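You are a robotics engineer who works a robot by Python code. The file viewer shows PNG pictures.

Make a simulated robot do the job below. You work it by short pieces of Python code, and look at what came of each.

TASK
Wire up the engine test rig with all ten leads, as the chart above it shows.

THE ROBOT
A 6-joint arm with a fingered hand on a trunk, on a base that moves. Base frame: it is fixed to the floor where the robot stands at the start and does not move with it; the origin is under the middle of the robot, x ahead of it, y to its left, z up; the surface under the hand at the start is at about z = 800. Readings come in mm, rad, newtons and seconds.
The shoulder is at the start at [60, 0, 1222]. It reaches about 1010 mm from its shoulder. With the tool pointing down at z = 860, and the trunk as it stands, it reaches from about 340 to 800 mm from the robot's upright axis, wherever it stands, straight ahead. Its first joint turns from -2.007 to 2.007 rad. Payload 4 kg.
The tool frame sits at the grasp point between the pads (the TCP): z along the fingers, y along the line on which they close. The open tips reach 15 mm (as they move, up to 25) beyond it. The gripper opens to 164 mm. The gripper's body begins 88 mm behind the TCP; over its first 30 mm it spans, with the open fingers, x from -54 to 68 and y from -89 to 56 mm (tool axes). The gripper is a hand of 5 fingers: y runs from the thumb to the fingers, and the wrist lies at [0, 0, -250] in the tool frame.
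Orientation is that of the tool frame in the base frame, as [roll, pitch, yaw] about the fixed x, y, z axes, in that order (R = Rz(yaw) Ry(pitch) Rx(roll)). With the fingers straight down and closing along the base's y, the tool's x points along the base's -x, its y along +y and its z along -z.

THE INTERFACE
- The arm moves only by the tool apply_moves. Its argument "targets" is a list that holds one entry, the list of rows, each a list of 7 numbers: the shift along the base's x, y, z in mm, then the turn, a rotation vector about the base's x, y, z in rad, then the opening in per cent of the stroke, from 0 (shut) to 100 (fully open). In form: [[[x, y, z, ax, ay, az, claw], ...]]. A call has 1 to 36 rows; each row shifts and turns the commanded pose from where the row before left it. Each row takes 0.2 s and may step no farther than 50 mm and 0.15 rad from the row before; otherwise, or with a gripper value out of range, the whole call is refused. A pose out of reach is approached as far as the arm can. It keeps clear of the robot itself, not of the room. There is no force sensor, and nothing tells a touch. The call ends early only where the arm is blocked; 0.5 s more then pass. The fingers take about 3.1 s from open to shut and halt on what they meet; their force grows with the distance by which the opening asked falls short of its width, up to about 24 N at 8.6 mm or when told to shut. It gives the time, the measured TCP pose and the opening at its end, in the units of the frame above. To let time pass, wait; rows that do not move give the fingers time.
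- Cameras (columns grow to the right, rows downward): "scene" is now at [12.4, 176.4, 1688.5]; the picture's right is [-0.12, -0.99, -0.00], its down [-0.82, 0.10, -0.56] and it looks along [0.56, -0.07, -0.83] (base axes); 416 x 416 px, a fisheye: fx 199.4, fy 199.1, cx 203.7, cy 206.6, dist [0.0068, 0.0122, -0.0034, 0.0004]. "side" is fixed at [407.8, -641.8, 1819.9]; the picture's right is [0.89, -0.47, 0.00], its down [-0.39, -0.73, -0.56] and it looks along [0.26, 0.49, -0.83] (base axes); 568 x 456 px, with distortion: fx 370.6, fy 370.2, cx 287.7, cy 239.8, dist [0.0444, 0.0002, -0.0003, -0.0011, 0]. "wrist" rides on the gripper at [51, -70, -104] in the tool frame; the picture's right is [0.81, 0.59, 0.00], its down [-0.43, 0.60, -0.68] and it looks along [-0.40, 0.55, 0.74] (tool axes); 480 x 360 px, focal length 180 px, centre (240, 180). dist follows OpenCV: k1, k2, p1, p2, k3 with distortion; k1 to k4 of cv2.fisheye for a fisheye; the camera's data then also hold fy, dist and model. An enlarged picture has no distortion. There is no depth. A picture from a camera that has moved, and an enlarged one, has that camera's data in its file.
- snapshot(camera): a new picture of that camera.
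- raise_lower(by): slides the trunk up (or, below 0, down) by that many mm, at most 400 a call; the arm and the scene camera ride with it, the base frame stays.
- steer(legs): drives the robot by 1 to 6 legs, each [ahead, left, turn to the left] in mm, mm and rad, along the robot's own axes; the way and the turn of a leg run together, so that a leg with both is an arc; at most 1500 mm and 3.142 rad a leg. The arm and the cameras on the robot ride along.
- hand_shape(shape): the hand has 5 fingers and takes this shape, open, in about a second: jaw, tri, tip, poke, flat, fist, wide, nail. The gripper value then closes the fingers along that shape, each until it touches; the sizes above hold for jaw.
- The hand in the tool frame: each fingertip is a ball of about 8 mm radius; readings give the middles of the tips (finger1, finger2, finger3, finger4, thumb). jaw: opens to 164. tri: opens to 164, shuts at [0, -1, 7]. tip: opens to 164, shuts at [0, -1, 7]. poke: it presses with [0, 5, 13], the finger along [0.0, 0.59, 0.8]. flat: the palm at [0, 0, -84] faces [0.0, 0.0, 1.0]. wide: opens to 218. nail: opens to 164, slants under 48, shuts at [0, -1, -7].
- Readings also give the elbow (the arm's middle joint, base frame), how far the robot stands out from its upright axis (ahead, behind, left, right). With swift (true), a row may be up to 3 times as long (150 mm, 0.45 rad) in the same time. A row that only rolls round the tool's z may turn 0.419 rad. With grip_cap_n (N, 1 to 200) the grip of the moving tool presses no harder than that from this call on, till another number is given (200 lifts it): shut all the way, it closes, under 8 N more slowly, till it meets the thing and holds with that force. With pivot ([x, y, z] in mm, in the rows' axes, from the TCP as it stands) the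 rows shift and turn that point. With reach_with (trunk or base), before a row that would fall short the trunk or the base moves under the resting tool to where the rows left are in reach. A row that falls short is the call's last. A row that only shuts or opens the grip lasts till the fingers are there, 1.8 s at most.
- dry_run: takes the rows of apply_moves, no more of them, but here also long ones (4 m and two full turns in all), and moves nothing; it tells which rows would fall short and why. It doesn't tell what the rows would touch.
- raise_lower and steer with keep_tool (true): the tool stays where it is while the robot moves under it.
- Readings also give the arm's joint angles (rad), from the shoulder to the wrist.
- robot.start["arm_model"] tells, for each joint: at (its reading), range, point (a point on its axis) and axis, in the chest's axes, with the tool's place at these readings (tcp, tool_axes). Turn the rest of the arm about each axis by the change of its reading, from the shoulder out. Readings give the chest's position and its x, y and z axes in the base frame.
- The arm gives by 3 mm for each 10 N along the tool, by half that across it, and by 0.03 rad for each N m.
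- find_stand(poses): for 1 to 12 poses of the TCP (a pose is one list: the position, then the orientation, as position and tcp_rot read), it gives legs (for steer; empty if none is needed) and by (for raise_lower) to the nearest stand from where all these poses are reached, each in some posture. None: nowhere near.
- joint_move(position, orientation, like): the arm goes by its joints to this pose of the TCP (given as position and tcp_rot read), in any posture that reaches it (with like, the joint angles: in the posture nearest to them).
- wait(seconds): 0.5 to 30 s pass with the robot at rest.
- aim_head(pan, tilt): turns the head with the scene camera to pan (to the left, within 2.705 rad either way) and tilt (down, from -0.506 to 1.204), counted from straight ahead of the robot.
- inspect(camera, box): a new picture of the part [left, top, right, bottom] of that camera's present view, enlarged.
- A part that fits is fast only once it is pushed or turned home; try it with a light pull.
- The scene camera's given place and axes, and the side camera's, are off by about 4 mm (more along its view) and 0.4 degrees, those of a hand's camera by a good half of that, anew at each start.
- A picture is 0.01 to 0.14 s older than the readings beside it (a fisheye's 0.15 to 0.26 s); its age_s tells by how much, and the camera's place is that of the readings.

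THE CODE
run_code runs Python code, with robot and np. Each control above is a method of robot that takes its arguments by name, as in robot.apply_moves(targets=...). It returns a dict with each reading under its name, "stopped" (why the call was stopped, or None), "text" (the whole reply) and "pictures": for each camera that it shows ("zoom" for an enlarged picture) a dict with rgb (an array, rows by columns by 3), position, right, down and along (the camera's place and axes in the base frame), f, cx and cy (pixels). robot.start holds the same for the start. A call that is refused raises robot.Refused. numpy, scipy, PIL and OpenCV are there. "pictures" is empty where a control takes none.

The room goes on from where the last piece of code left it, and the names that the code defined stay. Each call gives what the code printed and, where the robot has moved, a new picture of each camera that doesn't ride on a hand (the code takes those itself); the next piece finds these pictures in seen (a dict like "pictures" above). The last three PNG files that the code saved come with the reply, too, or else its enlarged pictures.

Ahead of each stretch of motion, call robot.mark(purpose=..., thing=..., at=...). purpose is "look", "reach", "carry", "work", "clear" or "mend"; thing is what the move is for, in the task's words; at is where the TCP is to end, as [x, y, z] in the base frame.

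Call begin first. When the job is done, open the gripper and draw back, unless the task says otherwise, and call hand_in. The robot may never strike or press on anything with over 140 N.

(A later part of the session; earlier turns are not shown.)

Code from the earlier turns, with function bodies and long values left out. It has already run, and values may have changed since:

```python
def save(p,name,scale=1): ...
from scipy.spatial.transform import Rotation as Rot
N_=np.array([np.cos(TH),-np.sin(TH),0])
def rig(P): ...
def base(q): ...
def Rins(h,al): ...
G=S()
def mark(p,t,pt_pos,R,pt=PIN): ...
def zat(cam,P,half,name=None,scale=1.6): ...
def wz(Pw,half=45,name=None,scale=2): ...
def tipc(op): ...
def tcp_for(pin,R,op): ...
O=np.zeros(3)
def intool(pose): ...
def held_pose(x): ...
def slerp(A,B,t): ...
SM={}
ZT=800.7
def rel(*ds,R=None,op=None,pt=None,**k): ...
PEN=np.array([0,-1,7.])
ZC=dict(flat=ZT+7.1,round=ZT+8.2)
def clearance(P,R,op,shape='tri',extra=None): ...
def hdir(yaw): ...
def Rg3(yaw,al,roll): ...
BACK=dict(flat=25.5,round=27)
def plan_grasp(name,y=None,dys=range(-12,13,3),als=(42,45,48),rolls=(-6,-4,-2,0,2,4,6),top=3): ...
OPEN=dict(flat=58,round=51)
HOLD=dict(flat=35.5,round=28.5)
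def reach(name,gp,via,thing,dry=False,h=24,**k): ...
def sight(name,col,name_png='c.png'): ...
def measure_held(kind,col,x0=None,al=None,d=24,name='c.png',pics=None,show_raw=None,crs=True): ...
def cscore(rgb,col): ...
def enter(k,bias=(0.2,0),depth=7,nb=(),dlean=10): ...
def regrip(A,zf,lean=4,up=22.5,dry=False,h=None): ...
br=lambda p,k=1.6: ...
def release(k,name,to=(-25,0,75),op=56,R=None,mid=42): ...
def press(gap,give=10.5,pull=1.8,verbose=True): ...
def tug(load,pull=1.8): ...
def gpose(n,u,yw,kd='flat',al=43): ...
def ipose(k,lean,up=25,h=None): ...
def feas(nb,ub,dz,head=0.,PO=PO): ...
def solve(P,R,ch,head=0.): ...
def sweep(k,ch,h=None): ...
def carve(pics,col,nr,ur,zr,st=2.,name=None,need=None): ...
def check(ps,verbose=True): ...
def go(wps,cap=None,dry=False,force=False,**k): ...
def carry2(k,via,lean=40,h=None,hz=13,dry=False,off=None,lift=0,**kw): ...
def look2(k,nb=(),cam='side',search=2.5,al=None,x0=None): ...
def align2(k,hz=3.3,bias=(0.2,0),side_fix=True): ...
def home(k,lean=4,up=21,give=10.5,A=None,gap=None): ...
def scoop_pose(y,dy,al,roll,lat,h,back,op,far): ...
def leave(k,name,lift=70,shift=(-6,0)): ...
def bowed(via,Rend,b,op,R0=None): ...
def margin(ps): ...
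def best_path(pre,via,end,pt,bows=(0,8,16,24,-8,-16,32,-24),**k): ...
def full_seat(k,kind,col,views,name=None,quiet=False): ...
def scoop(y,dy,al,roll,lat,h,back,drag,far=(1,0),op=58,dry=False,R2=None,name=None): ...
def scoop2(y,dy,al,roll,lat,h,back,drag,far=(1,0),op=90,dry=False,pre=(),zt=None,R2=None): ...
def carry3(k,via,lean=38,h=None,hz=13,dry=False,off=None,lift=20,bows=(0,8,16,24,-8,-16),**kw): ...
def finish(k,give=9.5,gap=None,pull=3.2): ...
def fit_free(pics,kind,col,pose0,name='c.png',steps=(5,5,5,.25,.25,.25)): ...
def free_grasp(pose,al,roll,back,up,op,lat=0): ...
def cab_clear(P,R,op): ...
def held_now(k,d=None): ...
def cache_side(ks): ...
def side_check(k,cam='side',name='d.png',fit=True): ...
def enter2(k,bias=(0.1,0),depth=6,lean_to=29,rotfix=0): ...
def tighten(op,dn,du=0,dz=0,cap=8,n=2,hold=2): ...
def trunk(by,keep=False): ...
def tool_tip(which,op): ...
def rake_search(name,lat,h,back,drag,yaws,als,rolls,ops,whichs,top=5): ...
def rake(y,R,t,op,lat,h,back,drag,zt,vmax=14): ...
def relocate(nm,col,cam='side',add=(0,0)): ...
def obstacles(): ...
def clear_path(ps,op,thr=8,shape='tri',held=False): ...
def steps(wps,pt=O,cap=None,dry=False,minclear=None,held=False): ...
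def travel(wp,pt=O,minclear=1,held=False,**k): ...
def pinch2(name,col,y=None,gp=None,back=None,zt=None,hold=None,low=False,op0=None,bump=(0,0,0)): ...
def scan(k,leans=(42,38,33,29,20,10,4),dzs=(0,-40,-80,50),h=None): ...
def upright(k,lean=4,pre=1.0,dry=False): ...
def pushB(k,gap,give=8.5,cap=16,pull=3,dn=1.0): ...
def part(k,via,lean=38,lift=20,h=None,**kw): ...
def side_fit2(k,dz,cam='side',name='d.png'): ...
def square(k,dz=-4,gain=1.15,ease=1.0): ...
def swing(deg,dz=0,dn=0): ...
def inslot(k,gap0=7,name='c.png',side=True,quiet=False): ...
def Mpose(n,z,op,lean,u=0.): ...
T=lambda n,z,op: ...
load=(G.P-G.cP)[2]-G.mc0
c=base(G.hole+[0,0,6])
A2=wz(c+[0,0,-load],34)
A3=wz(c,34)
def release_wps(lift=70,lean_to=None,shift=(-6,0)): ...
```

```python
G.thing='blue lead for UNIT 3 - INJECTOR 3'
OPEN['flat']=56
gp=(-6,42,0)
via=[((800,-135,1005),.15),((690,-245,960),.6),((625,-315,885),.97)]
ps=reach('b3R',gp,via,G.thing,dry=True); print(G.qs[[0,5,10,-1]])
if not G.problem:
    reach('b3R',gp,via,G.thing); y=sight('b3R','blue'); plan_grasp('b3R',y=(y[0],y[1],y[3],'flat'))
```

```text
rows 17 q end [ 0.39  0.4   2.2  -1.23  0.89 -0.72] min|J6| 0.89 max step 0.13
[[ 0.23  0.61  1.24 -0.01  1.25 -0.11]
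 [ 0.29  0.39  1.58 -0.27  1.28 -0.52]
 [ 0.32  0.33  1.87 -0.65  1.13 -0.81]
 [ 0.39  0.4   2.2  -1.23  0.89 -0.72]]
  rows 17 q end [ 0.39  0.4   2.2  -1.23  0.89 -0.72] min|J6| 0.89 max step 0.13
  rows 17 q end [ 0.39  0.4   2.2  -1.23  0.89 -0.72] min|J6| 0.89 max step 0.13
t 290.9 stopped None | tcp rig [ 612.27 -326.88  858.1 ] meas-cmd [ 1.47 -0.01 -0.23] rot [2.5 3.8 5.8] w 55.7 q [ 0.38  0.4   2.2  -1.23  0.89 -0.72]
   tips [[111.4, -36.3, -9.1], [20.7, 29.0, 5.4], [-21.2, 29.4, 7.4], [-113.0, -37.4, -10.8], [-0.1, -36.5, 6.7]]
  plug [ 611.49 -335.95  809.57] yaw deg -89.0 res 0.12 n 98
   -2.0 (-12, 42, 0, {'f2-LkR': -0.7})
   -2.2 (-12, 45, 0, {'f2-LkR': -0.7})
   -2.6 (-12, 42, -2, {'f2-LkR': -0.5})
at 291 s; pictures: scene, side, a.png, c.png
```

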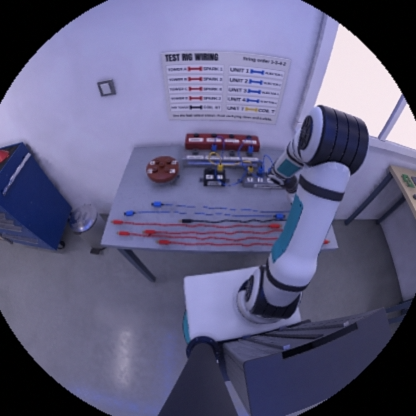

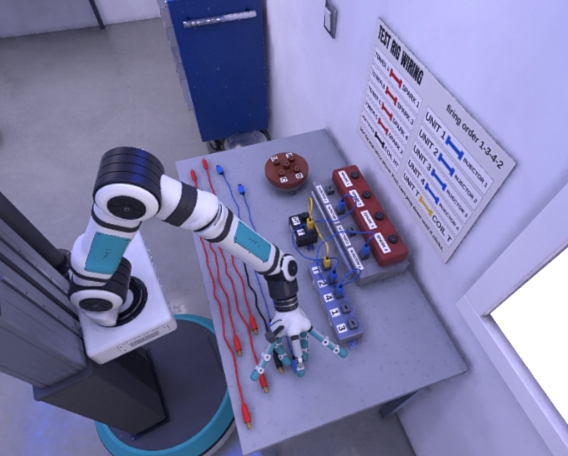

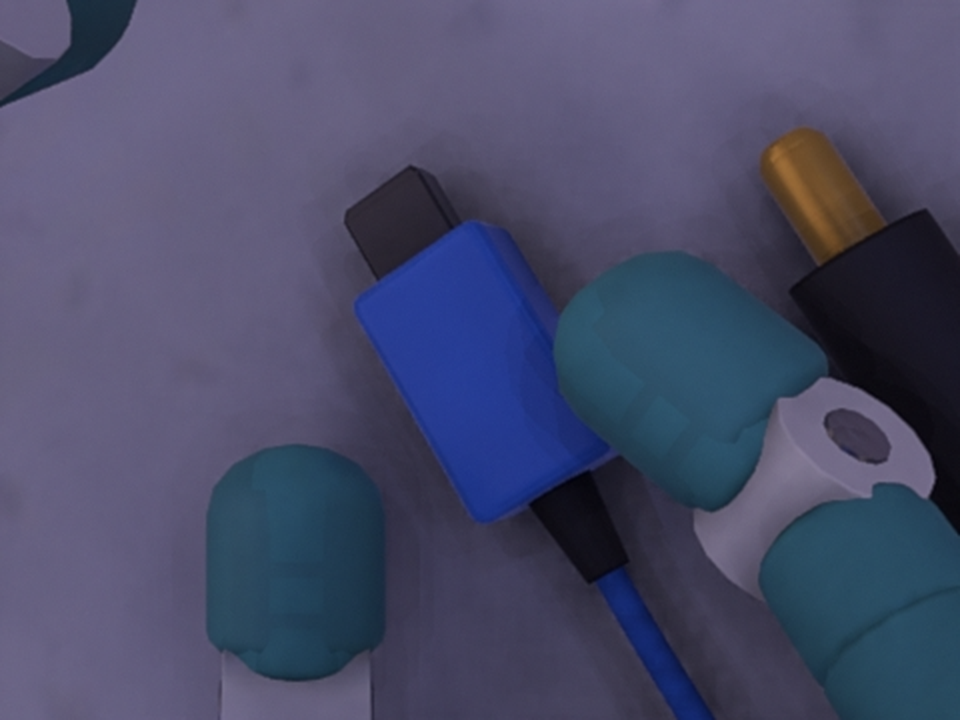

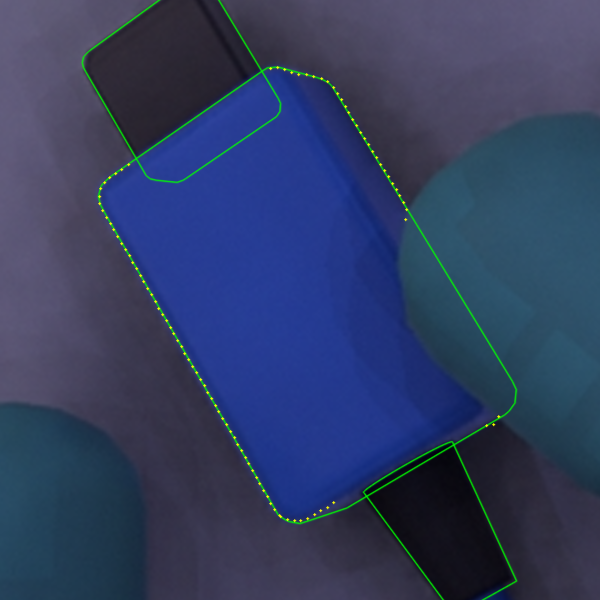

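```python
OPEN['flat']=58
def pinch2(name,col,y=None,gp=None,back=None,zt=None,hold=None,low=False,op0=None,bump=(0,0,0),side=0.):
    y=G.y if y is None else y; kd=G.lying[name][3]; gp=G.gp if gp is None else gp; a0=hdir(y[3]); R=Rg3(y[3]+np.radians(gp[0]),gp[1],gp[2]); G.target=name
    zt=np.clip(y[2]-(ZC[kd]-ZT)-.7,ZT-2,ZT+.3) if zt is None else zt; back=back or BACK[kd]; pin=base([y[0],y[1],zt+(7.0 if kd=='flat' else 7.6)])-back*a0; op=OPEN[kd]; h=hold or HOLD[kd]; o0=op0 or op; sd=side*N_
    if low:
        p0=G.cP+G.cR@tipc(G.open); o1=(G.open+o0)/2; R1=slerp(G.cR,R,.5)
        wp=[(tcp_for(p0*.6+pin*.4+[0,0,1]+base(bump),R1,o1),R1,o1)]
    else: wp=[(tcp_for(pin+sd+[0,0,9],R,o0),R,o0)]
    wp+=[(tcp_for(pin+sd+[0,0,1],R,o0),R,o0)]
    if o0>op-4: wp+=[(tcp_for(pin+sd*.5,R,op-6.5),R,op-6.5)]
    wp+=[(tcp_for(pin,R,op-12.5),R,op-14),(tcp_for(pin,R,op-15),R,h+3.6),(tcp_for(pin,R,op-15),R,h)]
    clear_path([(w[0],w[1]) for w in wp[1:2]],o0,thr=3)
    mark('reach',G.thing,wp[-1][0],R,O); go(wp,pt=O,vmax=10,omax=7.5,ease=False); G.kind,G.col=kd,col; G.lying.pop(name)
    return measure_held(kd,col,al=gp[1]+2,d=back,show_raw='a.png')
G.kpic=wz(base([570,-300,809]),45)
pinch2('b3R','blue',gp=(-4,42,0),op0=53,side=.6,back=25)
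```

```text
near: {'f2-LkR': (-4.2, 0), 'f3-table': (0.2, 0), 'f2-table': (0.2, 0)}
t 292.7 stopped None | tcp rig [ 611.46 -321.74  831.3 ] meas-cmd [ 0.97 -0.04  0.88] rot [-4.6  5.3 -0.9] w 35.1 q [ 0.37  0.45  2.22 -1.31  0.86 -0.64]
   tips [[112.9, -36.1, -11.4], [16.7, 18.0, 4.6], [-16.2, 20.9, 7.0], [-112.1, -36.5, -11.4], [0.9, -25.0, 5.6]]
  held: face [ 0.33  3.29 27.5 ] alpha,lean,roll [41.63 -1.95 15.28] | pinch behind face 26.9 off axis [-1.58 -1.99 -0.  ] (np.float64(0.25), 209)
at 293 s; pictures: scene, side, a.png, c.png
```

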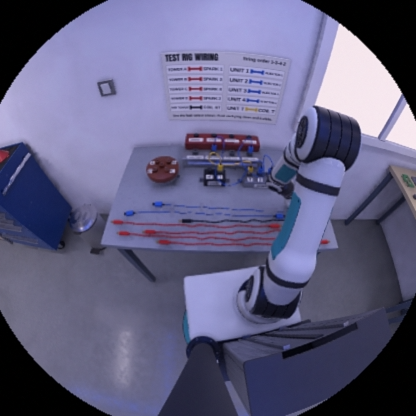

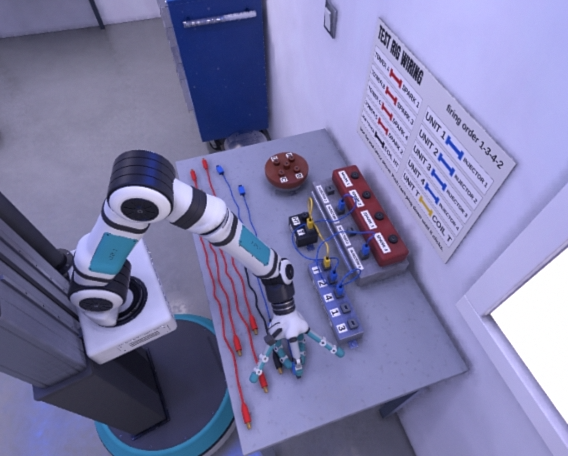

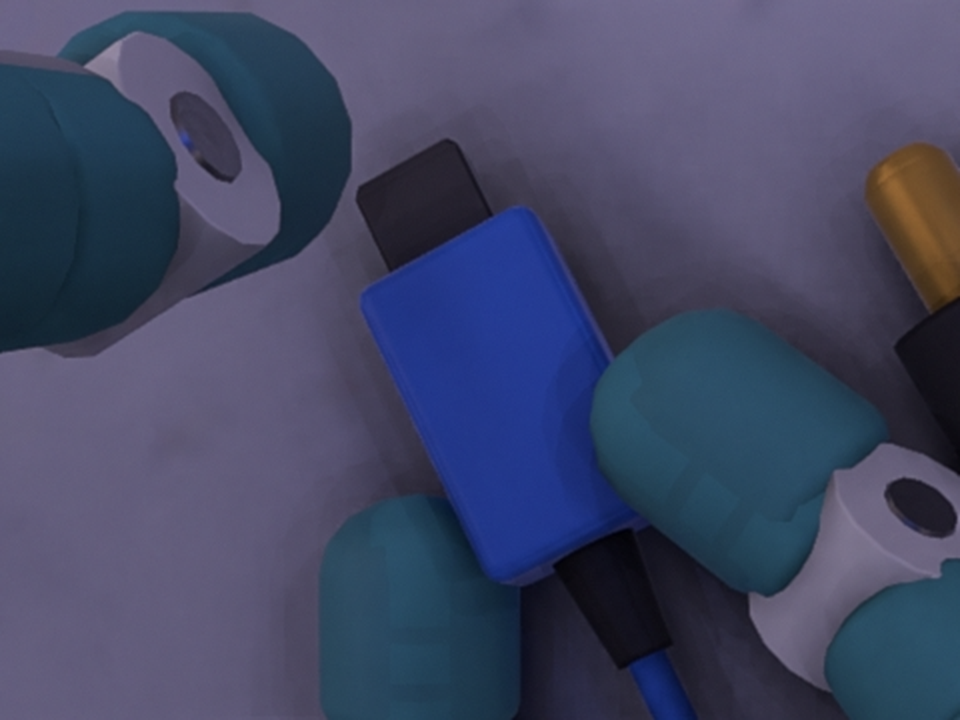

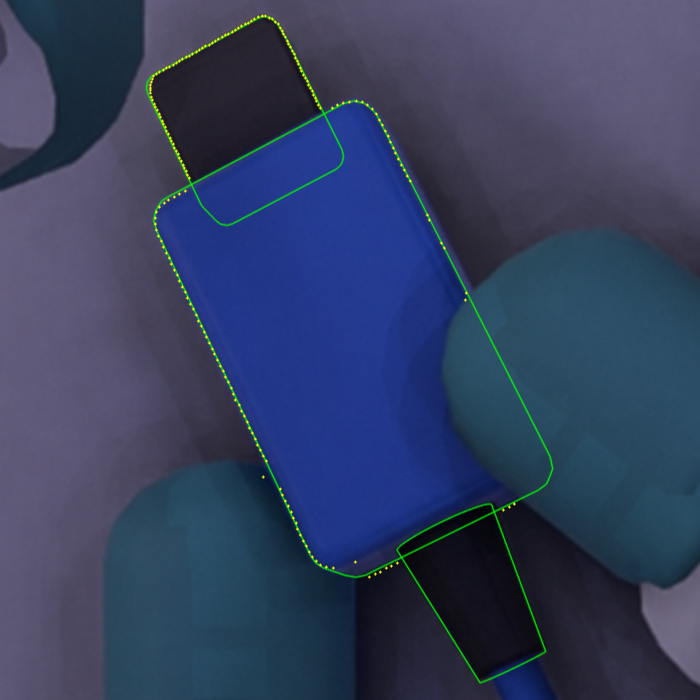

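```python
R=G.cR; pin=G.cP+R@tipc(43)
mark('mend',G.thing,G.cP+8*N_,R,O)
wp=[(G.cP+4*N_,R,35.5),(G.cP+8.5*N_,R,35.5),(tcp_for(pin+8.5*N_,R,44),R,44),(tcp_for(pin+8.5*N_,R,52),R,52)]
steps(wp,pt=O)
G.lying['b3R']=(619.5,-336,-1.58,'flat'); y=sight('b3R','blue'); print(y)
```

```text
t 294.5 stopped None | tcp rig [ 619.92 -322.75  834.4 ] meas-cmd [1.05 1.39 1.28] rot [-3.5  6.2  2.1] w 53.0 q [ 0.38  0.46  2.19 -1.29  0.87 -0.67]
   tips [[112.9, -36.1, -11.4], [18.9, 30.6, 6.6], [-20.2, 26.8, 5.2], [-112.1, -36.5, -11.4], [0.0, -34.0, 7.2]]
  plug [ 618.72 -338.34  807.73] yaw deg -84.1 res 0.11 n 133
[ 618.72 -338.34  807.73   -1.47]
at 294 s; pictures: scene, side, a.png, c.png
```

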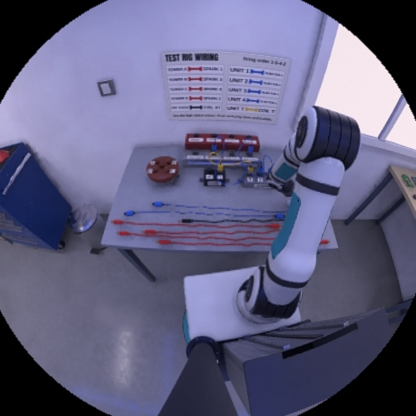

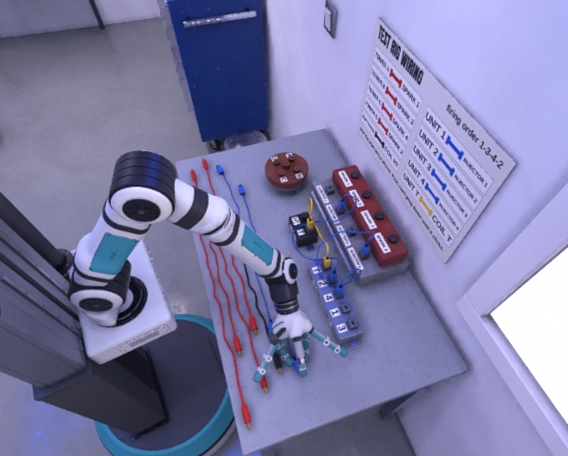

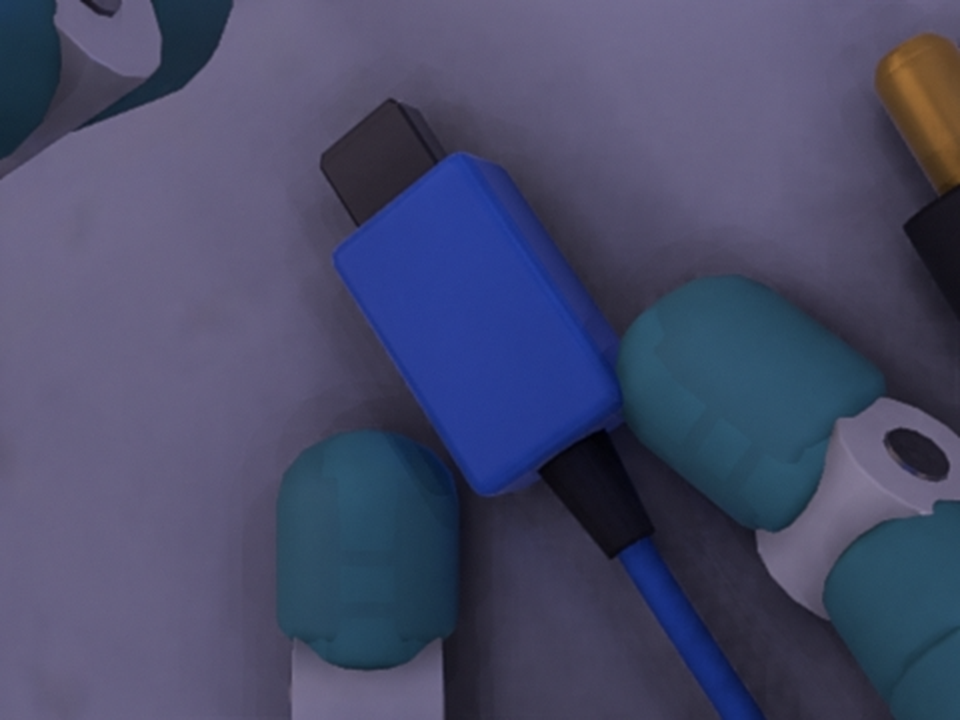

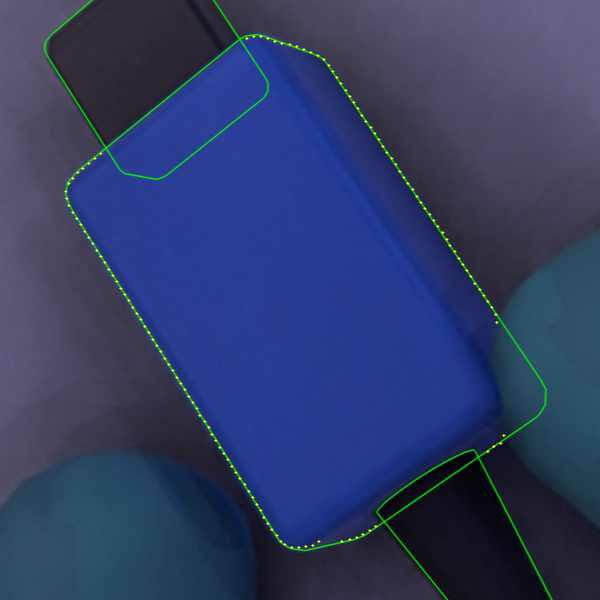

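```python
R=Rg3(y[3]+np.radians(-6),42,0); pin=base([y[0]+.4,y[1],ZT+7.1])-25*hdir(y[3]); G.target='b3R'
wp=[(tcp_for(pin+[0,0,1.2],R,51),R,51),(tcp_for(pin,R,45.5),R,44),(tcp_for(pin,R,43),R,39.1),(tcp_for(pin,R,43),R,35.5)]
clear_path([(w[0],w[1]) for w in wp],[w[2] for w in wp],thr=3)
mark('reach',G.thing,wp[-1][0],R,O); steps(wp,pt=O); G.lying.pop('b3R')
measure_held('flat','blue',al=44,d=25,show_raw='a.png');
```

```text
near: {'f2-LkR': (-1.1, 1), 'f3-table': (-0.8, 1), 'f2-table': (-0.8, 1)}
t 296.2 stopped None | tcp rig [ 617.7  -324.11  830.5 ] meas-cmd [1.16 0.13 0.28] rot [ 1.2  4.  -0.8] w 33.3 q [ 0.38  0.45  2.23 -1.36  0.83 -0.64]
   tips [[113.0, -36.3, -11.3], [16.9, 21.5, 8.4], [-16.8, 21.6, 8.4], [-111.9, -36.2, -10.1], [-0.1, -26.0, 7.3]]
  held: face [-0.77  4.12 27.17] alpha,lean,roll [42.25 -3.36 -0.45] | pinch behind face 25.6 off axis [-0.68  0.28 -0.  ] (np.float64(0.19), 229)
at 296 s; pictures: scene, side, a.png, c.png
```

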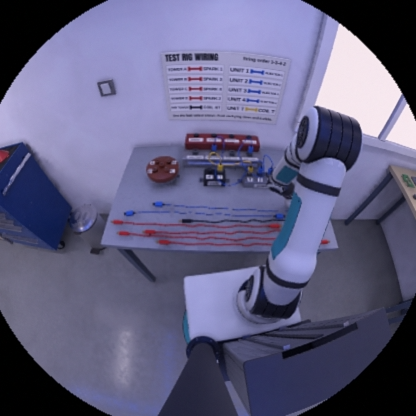

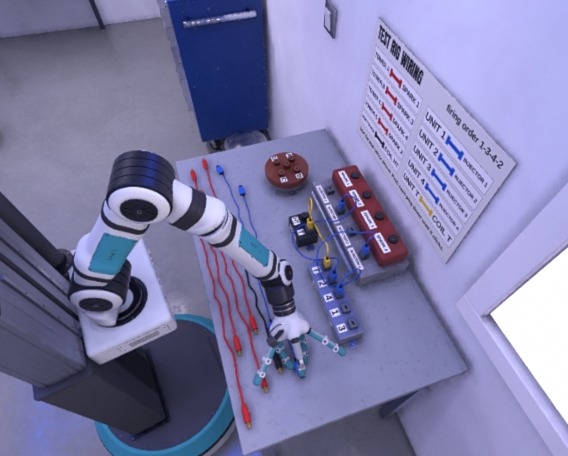

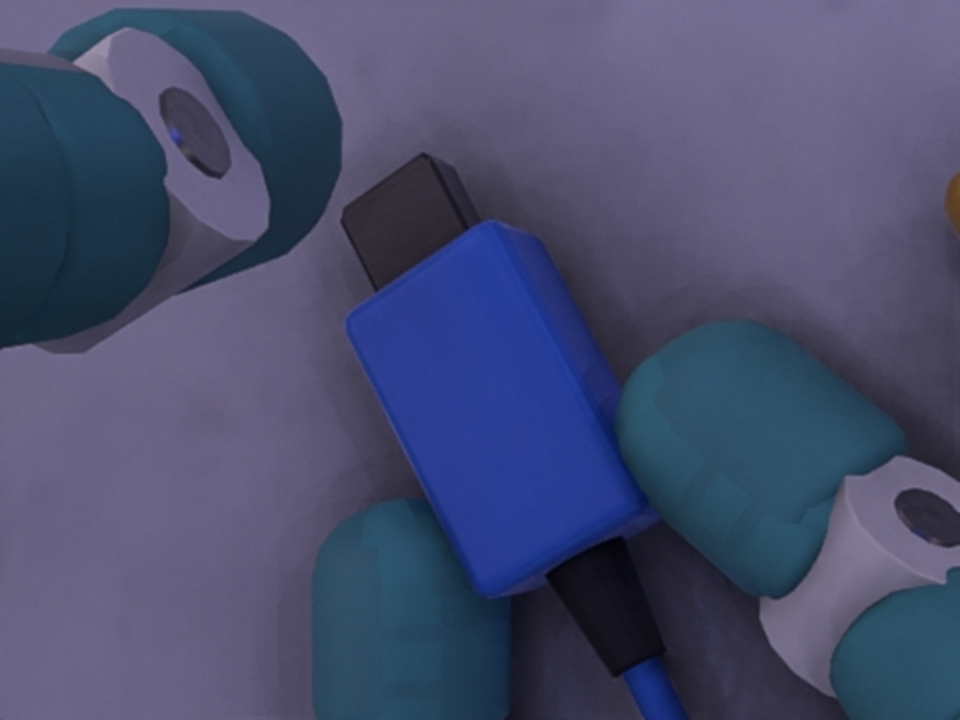

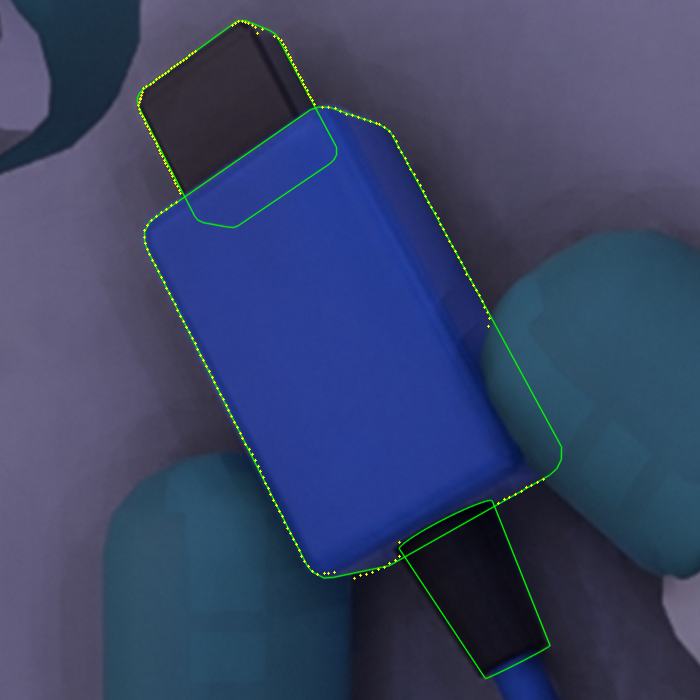

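```python
G.held=intool(held_pose([0,G.hx[1]-2,G.hx[2]-1.5,47,-1,0]))
via=[((632,-352,862),.2),((692,-338,893),.6),((762,-320,886),.95)]
ps=carry3('U3',via,lean=39,off=(-3.5,-4.3,6.8),dry=True)
if not G.problem:
    carry3('U3',via,lean=39,off=(-3.5,-4.3,6.8))
    look2('U3',nb=('U1',),al=47)
```

```text
bow 0 margin 0.34 min|J6| 0.36 step 0.18
  rows 20 q end [ 0.68  0.34  2.06  1.19  0.36 -1.59] min|J6| 0.36 max step 0.18
  bow 0 margin 0.34 min|J6| 0.36 step 0.18
  rows 20 q end [ 0.68  0.34  2.06  1.19  0.36 -1.59] min|J6| 0.36 max step 0.18
  rows 20 q end [ 0.68  0.34  2.06  1.19  0.36 -1.59] min|J6| 0.36 max step 0.18
t 301.4 stopped None | tcp rig [ 775.57 -272.07  896.9 ] meas-cmd [0.76 0.96 0.4 ] rot [-7.3  4.1 -0.6] w 34.3 q [ 0.68  0.33  2.06  1.17  0.35 -1.56]
   tips [[113.0, -36.3, -11.3], [14.3, 20.7, 7.7], [-16.1, 20.6, 6.5], [-112.3, -37.0, -10.9], [-0.1, -26.0, 7.3]]
  held: face [-0.09  1.72 25.22] alpha,lean,roll [47.53 -1.8  -1.57] | pinch behind face 26.2 off axis [-1.61 -0.63 -0.  ] (np.float64(0.19), 237)
  rims: shift [-3.85 -4.26  7.61] res 0.6 [('U3', 30), ('U1', 48)]
  own rim [-0.47 -0.06 -0.  ] tip - hole [ 0.01 -0.46 12.23] tilt n,u deg [-8.76 -1.21] width axis [-0.03  1.   -0.02]
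  fixed rim [-0.65 -1.59  0.  ] hole correction [-0.11  0.04  0.07] n 45
  => tip - hole [ 0.12 -0.5  12.17]
at 301 s; pictures: scene, side, b.png, d.png, a.png
```

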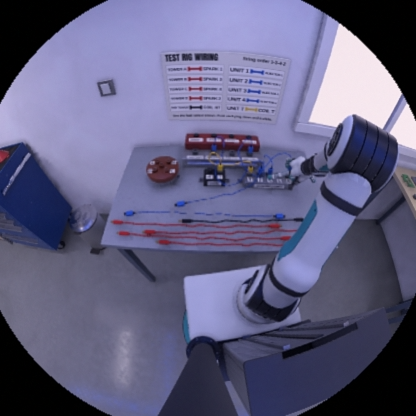

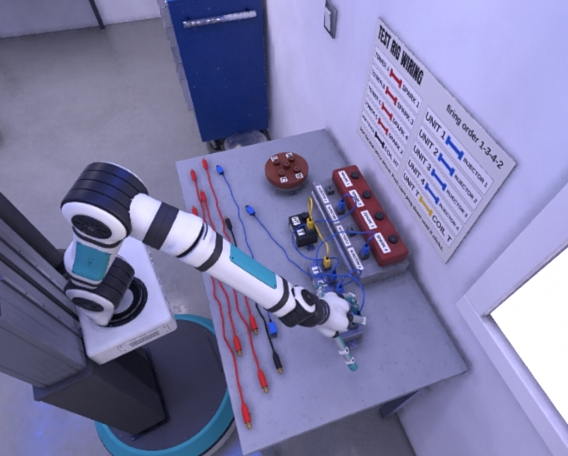

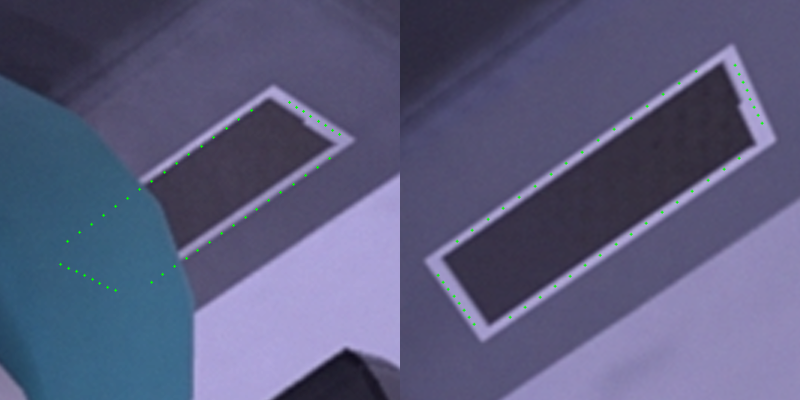

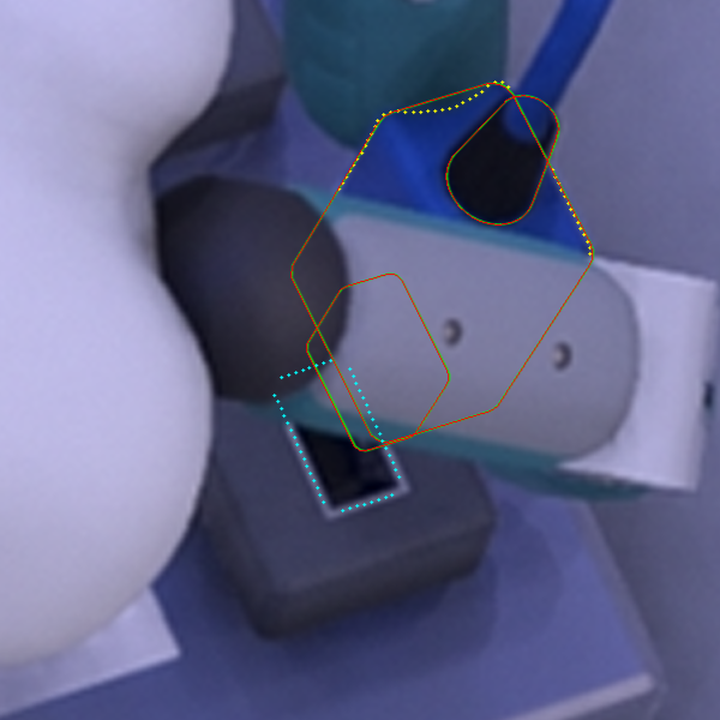

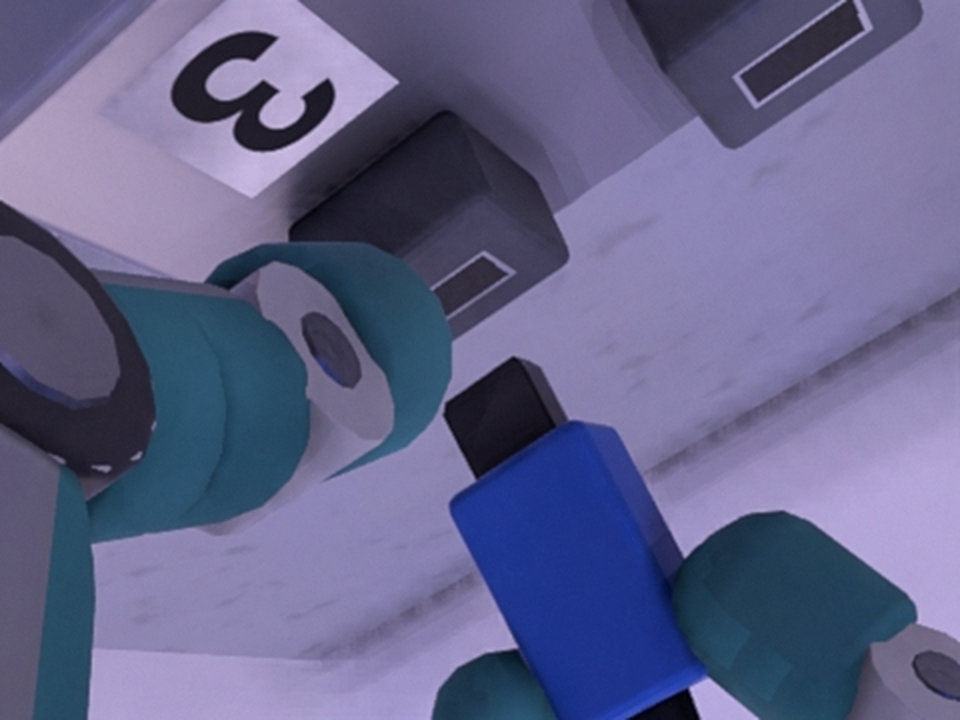

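```python
align2('U3',hz=3.0)
look2('U3')
```

```text
t 302.4 stopped None | tcp rig [ 776.59 -272.11  887.  ] meas-cmd [ 1.69  0.47 -0.34] rot [-2.8 11.9  5.5] w 34.7 q [ 0.67  0.35  2.06  1.2   0.35 -1.57]
   tips [[113.0, -36.3, -11.3], [16.1, 21.7, 7.5], [-15.2, 20.7, 6.2], [-112.3, -37.0, -10.9], [-0.1, -26.0, 7.3]]
  held: face [-0.16  1.18 24.31] alpha,lean,roll [48.7  -2.25  0.18] | pinch behind face 26.6 off axis [-0.44  0.1  -0.  ] (np.float64(0.21), 242)
  rims: shift [-5.23 -4.55  7.55] res 0.17 [('U3', 27)]
  own rim [0. 0. 0.] tip - hole [-0.43  0.37  3.42] tilt n,u deg [-10.39  -0.24] width axis [ 0.02  1.   -0.01]
  fixed rim [-0.65 -1.59  0.  ] hole correction [-0.15  0.06  0.08] n 48
  => tip - hole [-0.28  0.31  3.35]
at 302 s; pictures: scene, side, b.png, d.png, a.png
```

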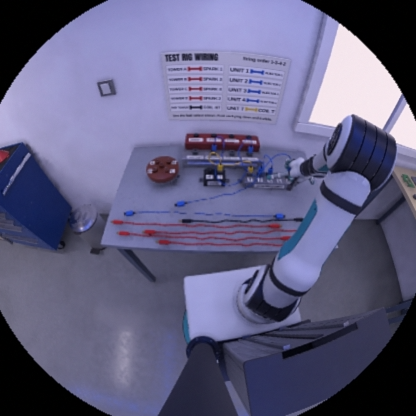

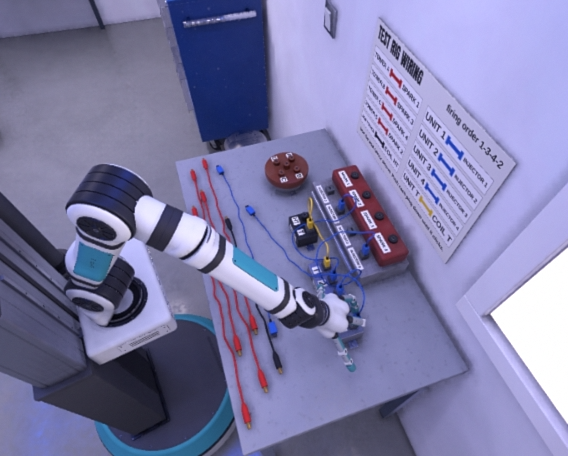

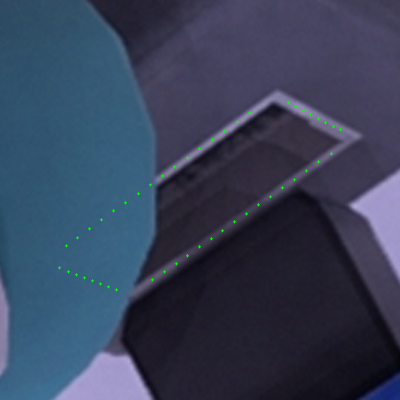

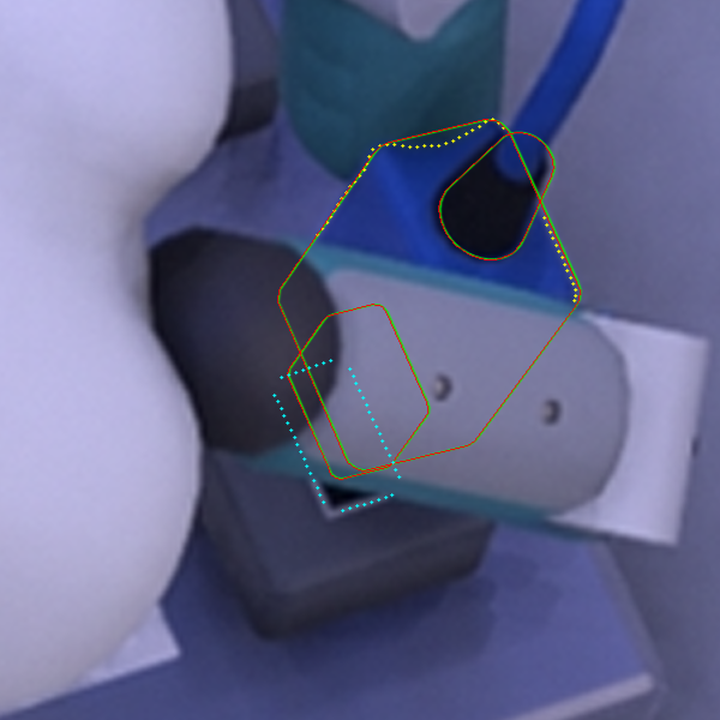

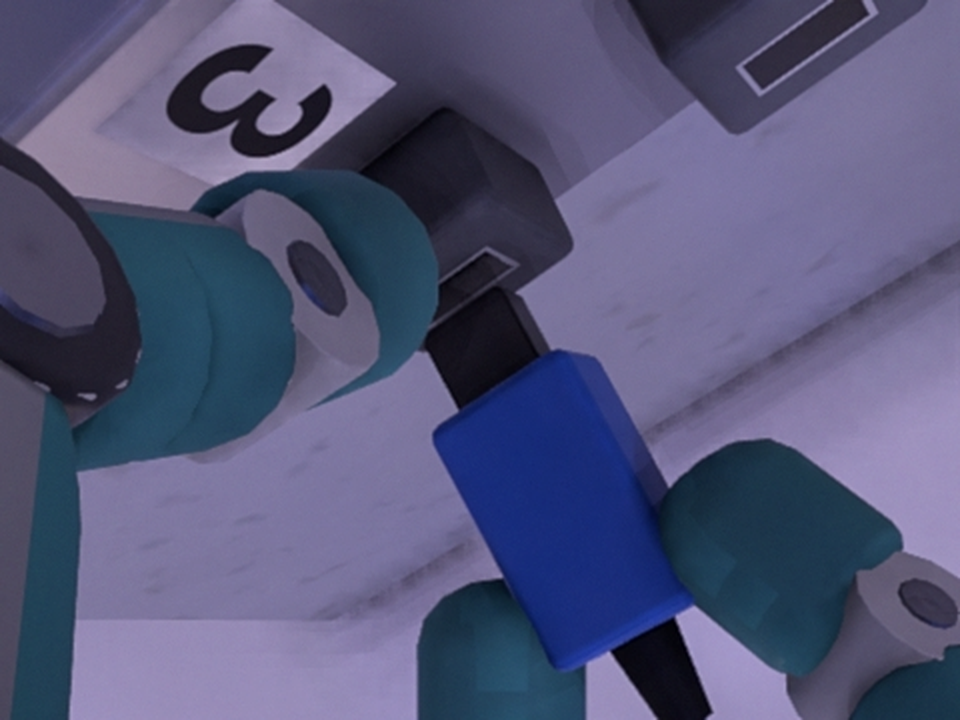

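```python
enter2('U3',depth=6.5)
inslot('U3',5.5)
```

```text
t 303.9 stopped None | tcp rig [ 768.2  -272.21  881.9 ] meas-cmd [0.72 0.84 1.3 ] rot [-1.9  7.9 -0.2] w 36.0 q [ 0.65  0.37  1.97  0.6   0.42 -0.96]
   tips [[113.0, -36.3, -11.3], [15.2, 22.2, 5.5], [-15.0, 22.4, 7.4], [-112.3, -37.0, -10.9], [-0.1, -26.0, 7.3]]
  held: face [ 0.25 10.7  28.49] alpha,lean,roll [29.08 -0.33 -1.12] | pinch behind face 24.9 off axis [-0.28 -0.58 -0.  ] (np.float64(0.19), 156)
  load 1.3 gap about 7.0 face - hole [ 1.28 -0.19] tilt [-0.53  1.18]
   U3 gap 6.4 n -0.1 u 0.0 top back 0.8 top right 1.5 yaw -1.5 depth -0.4 0.25 [111, 32] rim [-3.92 -4.57  6.95] 25
at 304 s; pictures: scene, side, a.png, b.png, c.png
```

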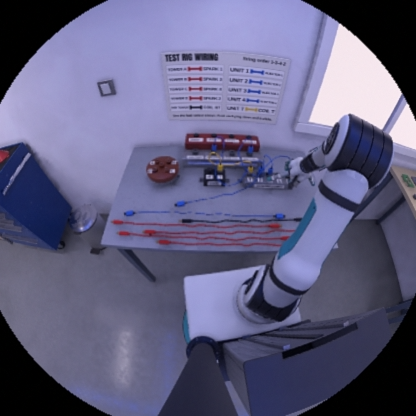

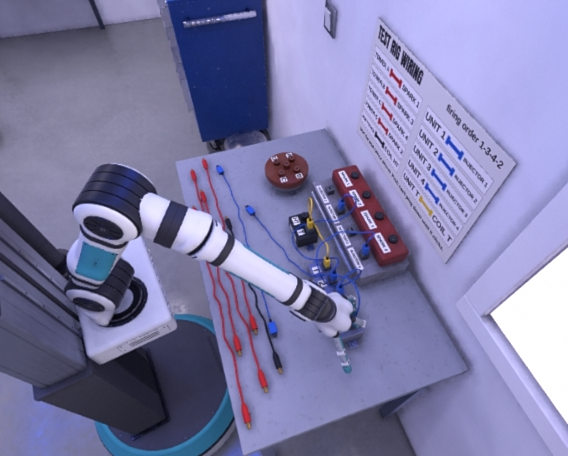

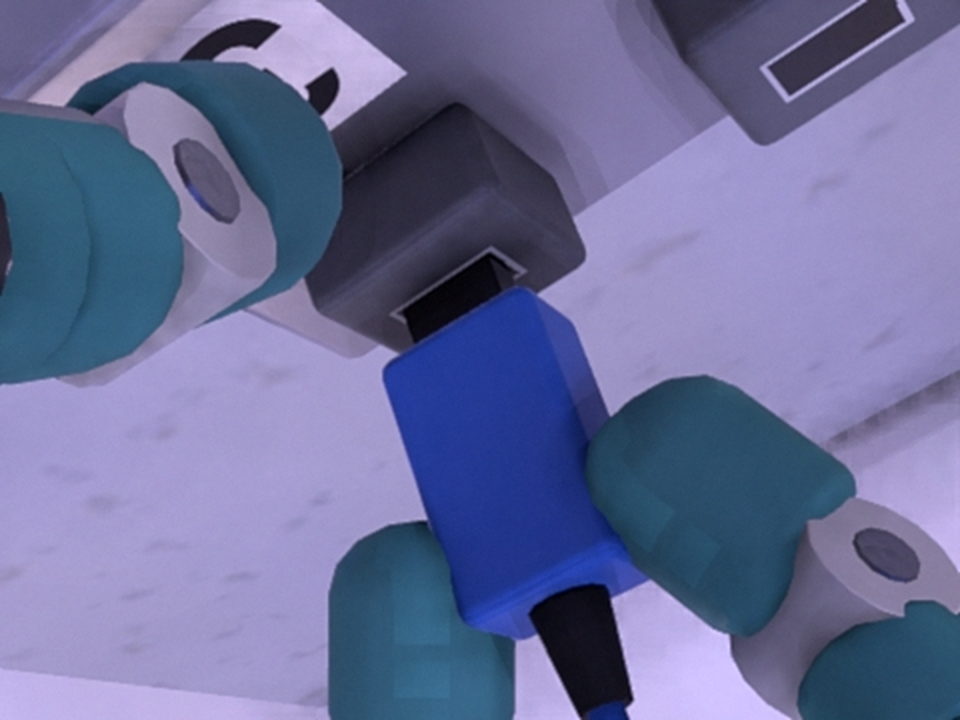

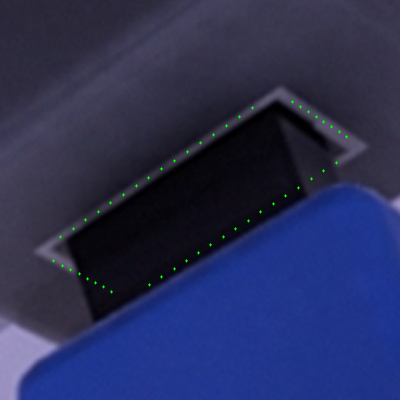

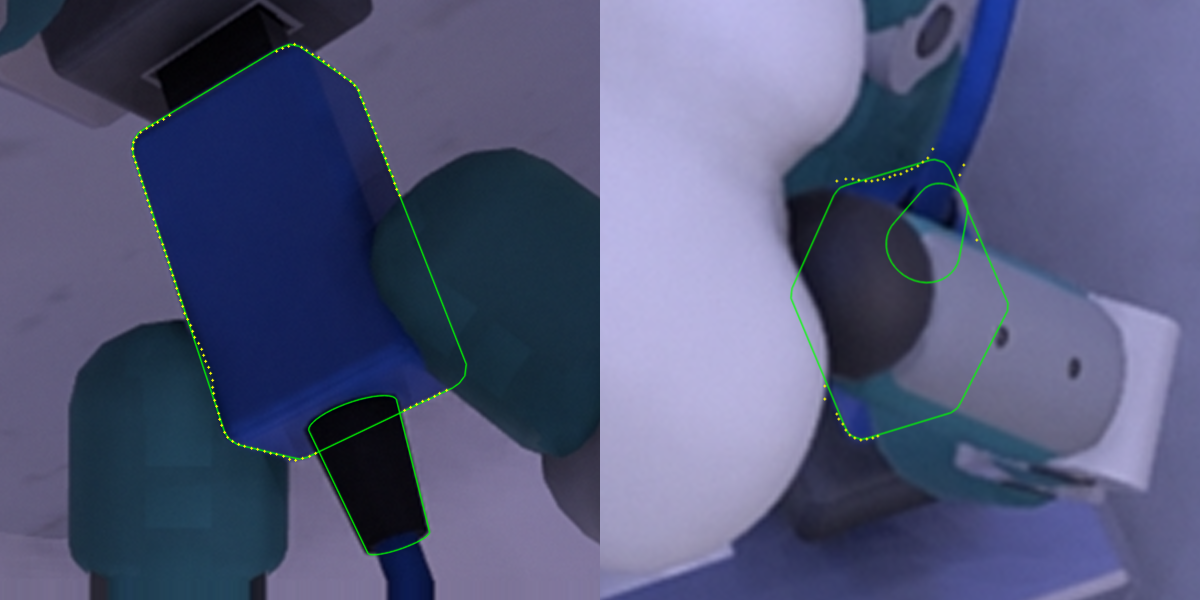

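```python
def home2(k,gap=6,lean=4,up=21,pre=2.5,dry=False,hole=None):
    kd=G.kind; big=47 if kd=='flat' else 41; op=G.open; R0=G.cR; R1=Rins(G.h,lean); H=G.hole if hole is None else hole
    M0=G.cP+R0@tipc(op); Pf=base(H+[0,0,gap+up])-R1@PEN; fw=-G.h; a0=Rot.from_matrix(R1@R0.T).magnitude()
    def W(s,M,o): R=slerp(R0,R1,s); return (M-R@tipc(o),R,o)
    Mf=lambda d,z:base(H+[0,0,z])+fw*d; zf=gap+up+1.3; z0=M0[2]-H[2]-pre; e=(M0-base(H))*[1,1,0]
    wp=[W(.27,M0-[0,0,pre*.7],op),W(.55,M0-[0,0,pre],op),W(.8,M0-[0,0,pre],big-4),W(.95,Mf(2,z0)+e*.7,big),W(1,Mf(13,z0*.5+zf*.5)+e*.3,big),W(1,Mf(22 if kd=='flat' else 20,zf),big-5)]
    wp+=[(Pf+fw*1.0,R1,big-15),(Pf+fw*.5,R1,big-25),(Pf,R1,4)]
    if a0>.5: wp=[W(.13,M0-[0,0,pre*.4],op)]+wp
    ps=steps(wp,pt=O,dry=True); m=clear_path(ps,[w[2] for w in wp],thr=4)
    if dry or m<-1.5: print('  not run',m); return
    mark('work',G.thing,Pf,R1,O); steps(wp,pt=O); G.gap=gap
    print('  tips',[rig(G.P+G.R@x)-H for x in G.tips[[1,2,4]]]); G.A1=wz(base(G.hole+[0,0,6]),34); save(br(G.A1),'a.png',1.5)
G.hole=SM['U3']+[-4.0,-4.5,7.3]
home2('U3',gap=6)
```

```text
t 307.4 stopped None | tcp rig [ 792.18 -271.5   887.3 ] meas-cmd [ 1.07  1.45 -1.35] rot [1.  3.2 0.9] w 20.3 q [ 0.54  0.59  1.52  0.03  0.97 -0.41]
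   tips [[102.4, -33.5, -0.9], [7.9, 13.3, 5.0], [-8.6, 12.3, 4.8], [-102.0, -33.0, -1.2], [0.1, -11.1, 2.9]]
  tips [array([15.18,  9.36, 28.6 ]), array([14.18, -7.14, 28.72]), array([-9.3 ,  1.54, 29.07])]
at 307 s; pictures: scene, side, a.png
```

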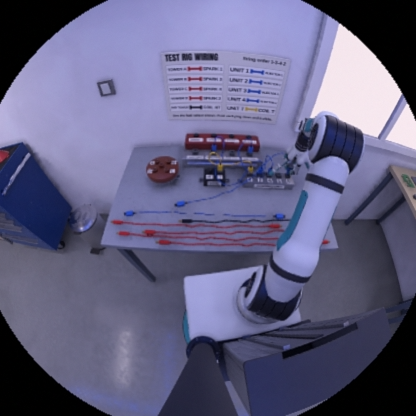

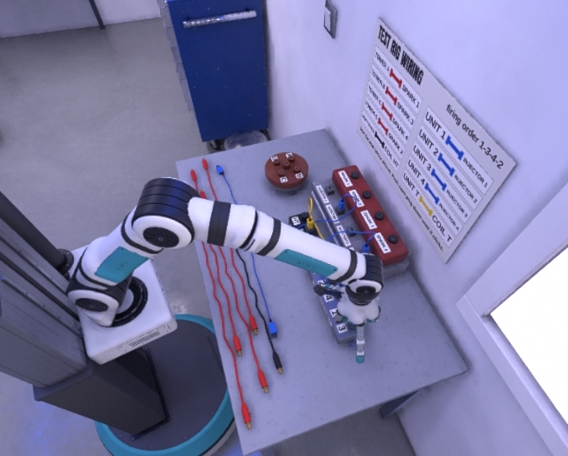

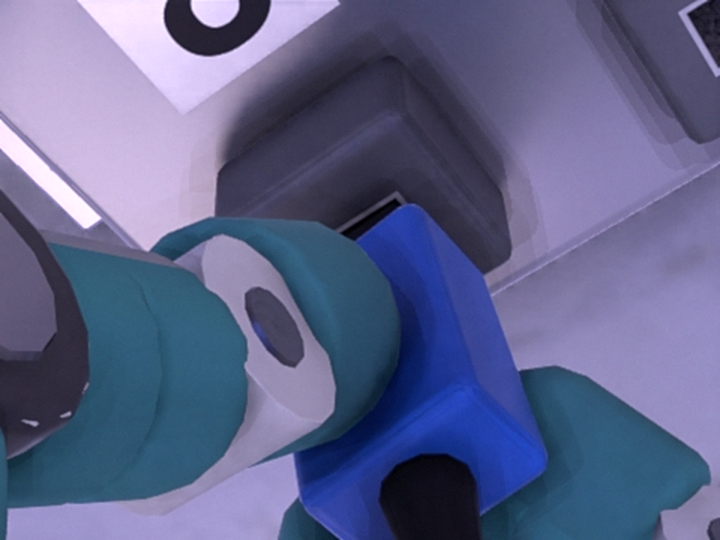

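```python
def finish2(k,gap=6,give=9.5,dn=-2.,du=0,pull=3.2,base0=None):
    b=np.clip((G.P-G.cP)[2],-1,1) if base0 is None else base0; d=gap+give; z0=G.P[2]; fw=rig(-G.h); sd=np.array([-fw[1],fw[0],0])
    mark('work',G.thing,G.cP+G.cR@PEN-[0,0,gap],G.cR,PEN)
    rel(fw*dn*.6+sd*du+[0,0,-d*.35],fw*dn*.3+[0,0,-d*.38],fw*dn*.1+[0,0,-d*.27],pt=PEN,vmax=7.5,ease=False)
    load=(G.P-G.cP)[2]-b; print('  went down %.1f, give %.1f'%(z0-G.P[2],load)); c=base(G.hole+[0,0,6]); A2=wz(c+[0,0,-load],34)
    z1=G.P[2]; rel(-fw*dn*.3+[0,0,(load+pull)*.55],-fw*dn*.3+[0,0,(load+pull)*.45],pt=PEN,vmax=9,ease=False); print('  came up %.1f, pull %.1f'%(G.P[2]-z1,b-(G.P-G.cP)[2])); A3=wz(c,34)
    save(np.hstack([br(G.A1),br(A2),br(A3)]),'a.png',1.3)
finish2('U3',gap=6,dn=-2.5,du=-.5,base0=-.3)
```

```text
t 308.4 stopped None | tcp rig [ 792.13 -274.45  879.8 ] meas-cmd [ 3.53 -1.    6.65] rot [-3.  -3.8 -1.1] w 20.2 q [ 0.55  0.6   1.54  0.03  0.94 -0.41]
   tips [[97.8, -31.1, 2.4], [5.8, 13.5, 3.9], [-10.1, 12.9, 4.2], [-89.4, -30.5, 3.8], [0.1, -11.1, 2.9]]
  went down 7.5, give 6.9
t 309.1 stopped None | tcp rig [ 791.39 -273.55  880.7 ] meas-cmd [ 1.28 -0.1  -2.6 ] rot [ 0.   5.2 -1.1] w 19.8 q [ 0.55  0.6   1.53  0.03  0.96 -0.41]
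   tips [[97.8, -31.1, 2.4], [6.1, 13.3, 5.1], [-9.2, 13.0, 5.1], [-89.4, -30.5, 3.8], [0.1, -11.1, 2.9]]
  came up 0.9, pull 2.3
at 309 s; pictures: scene, side, a.png
```

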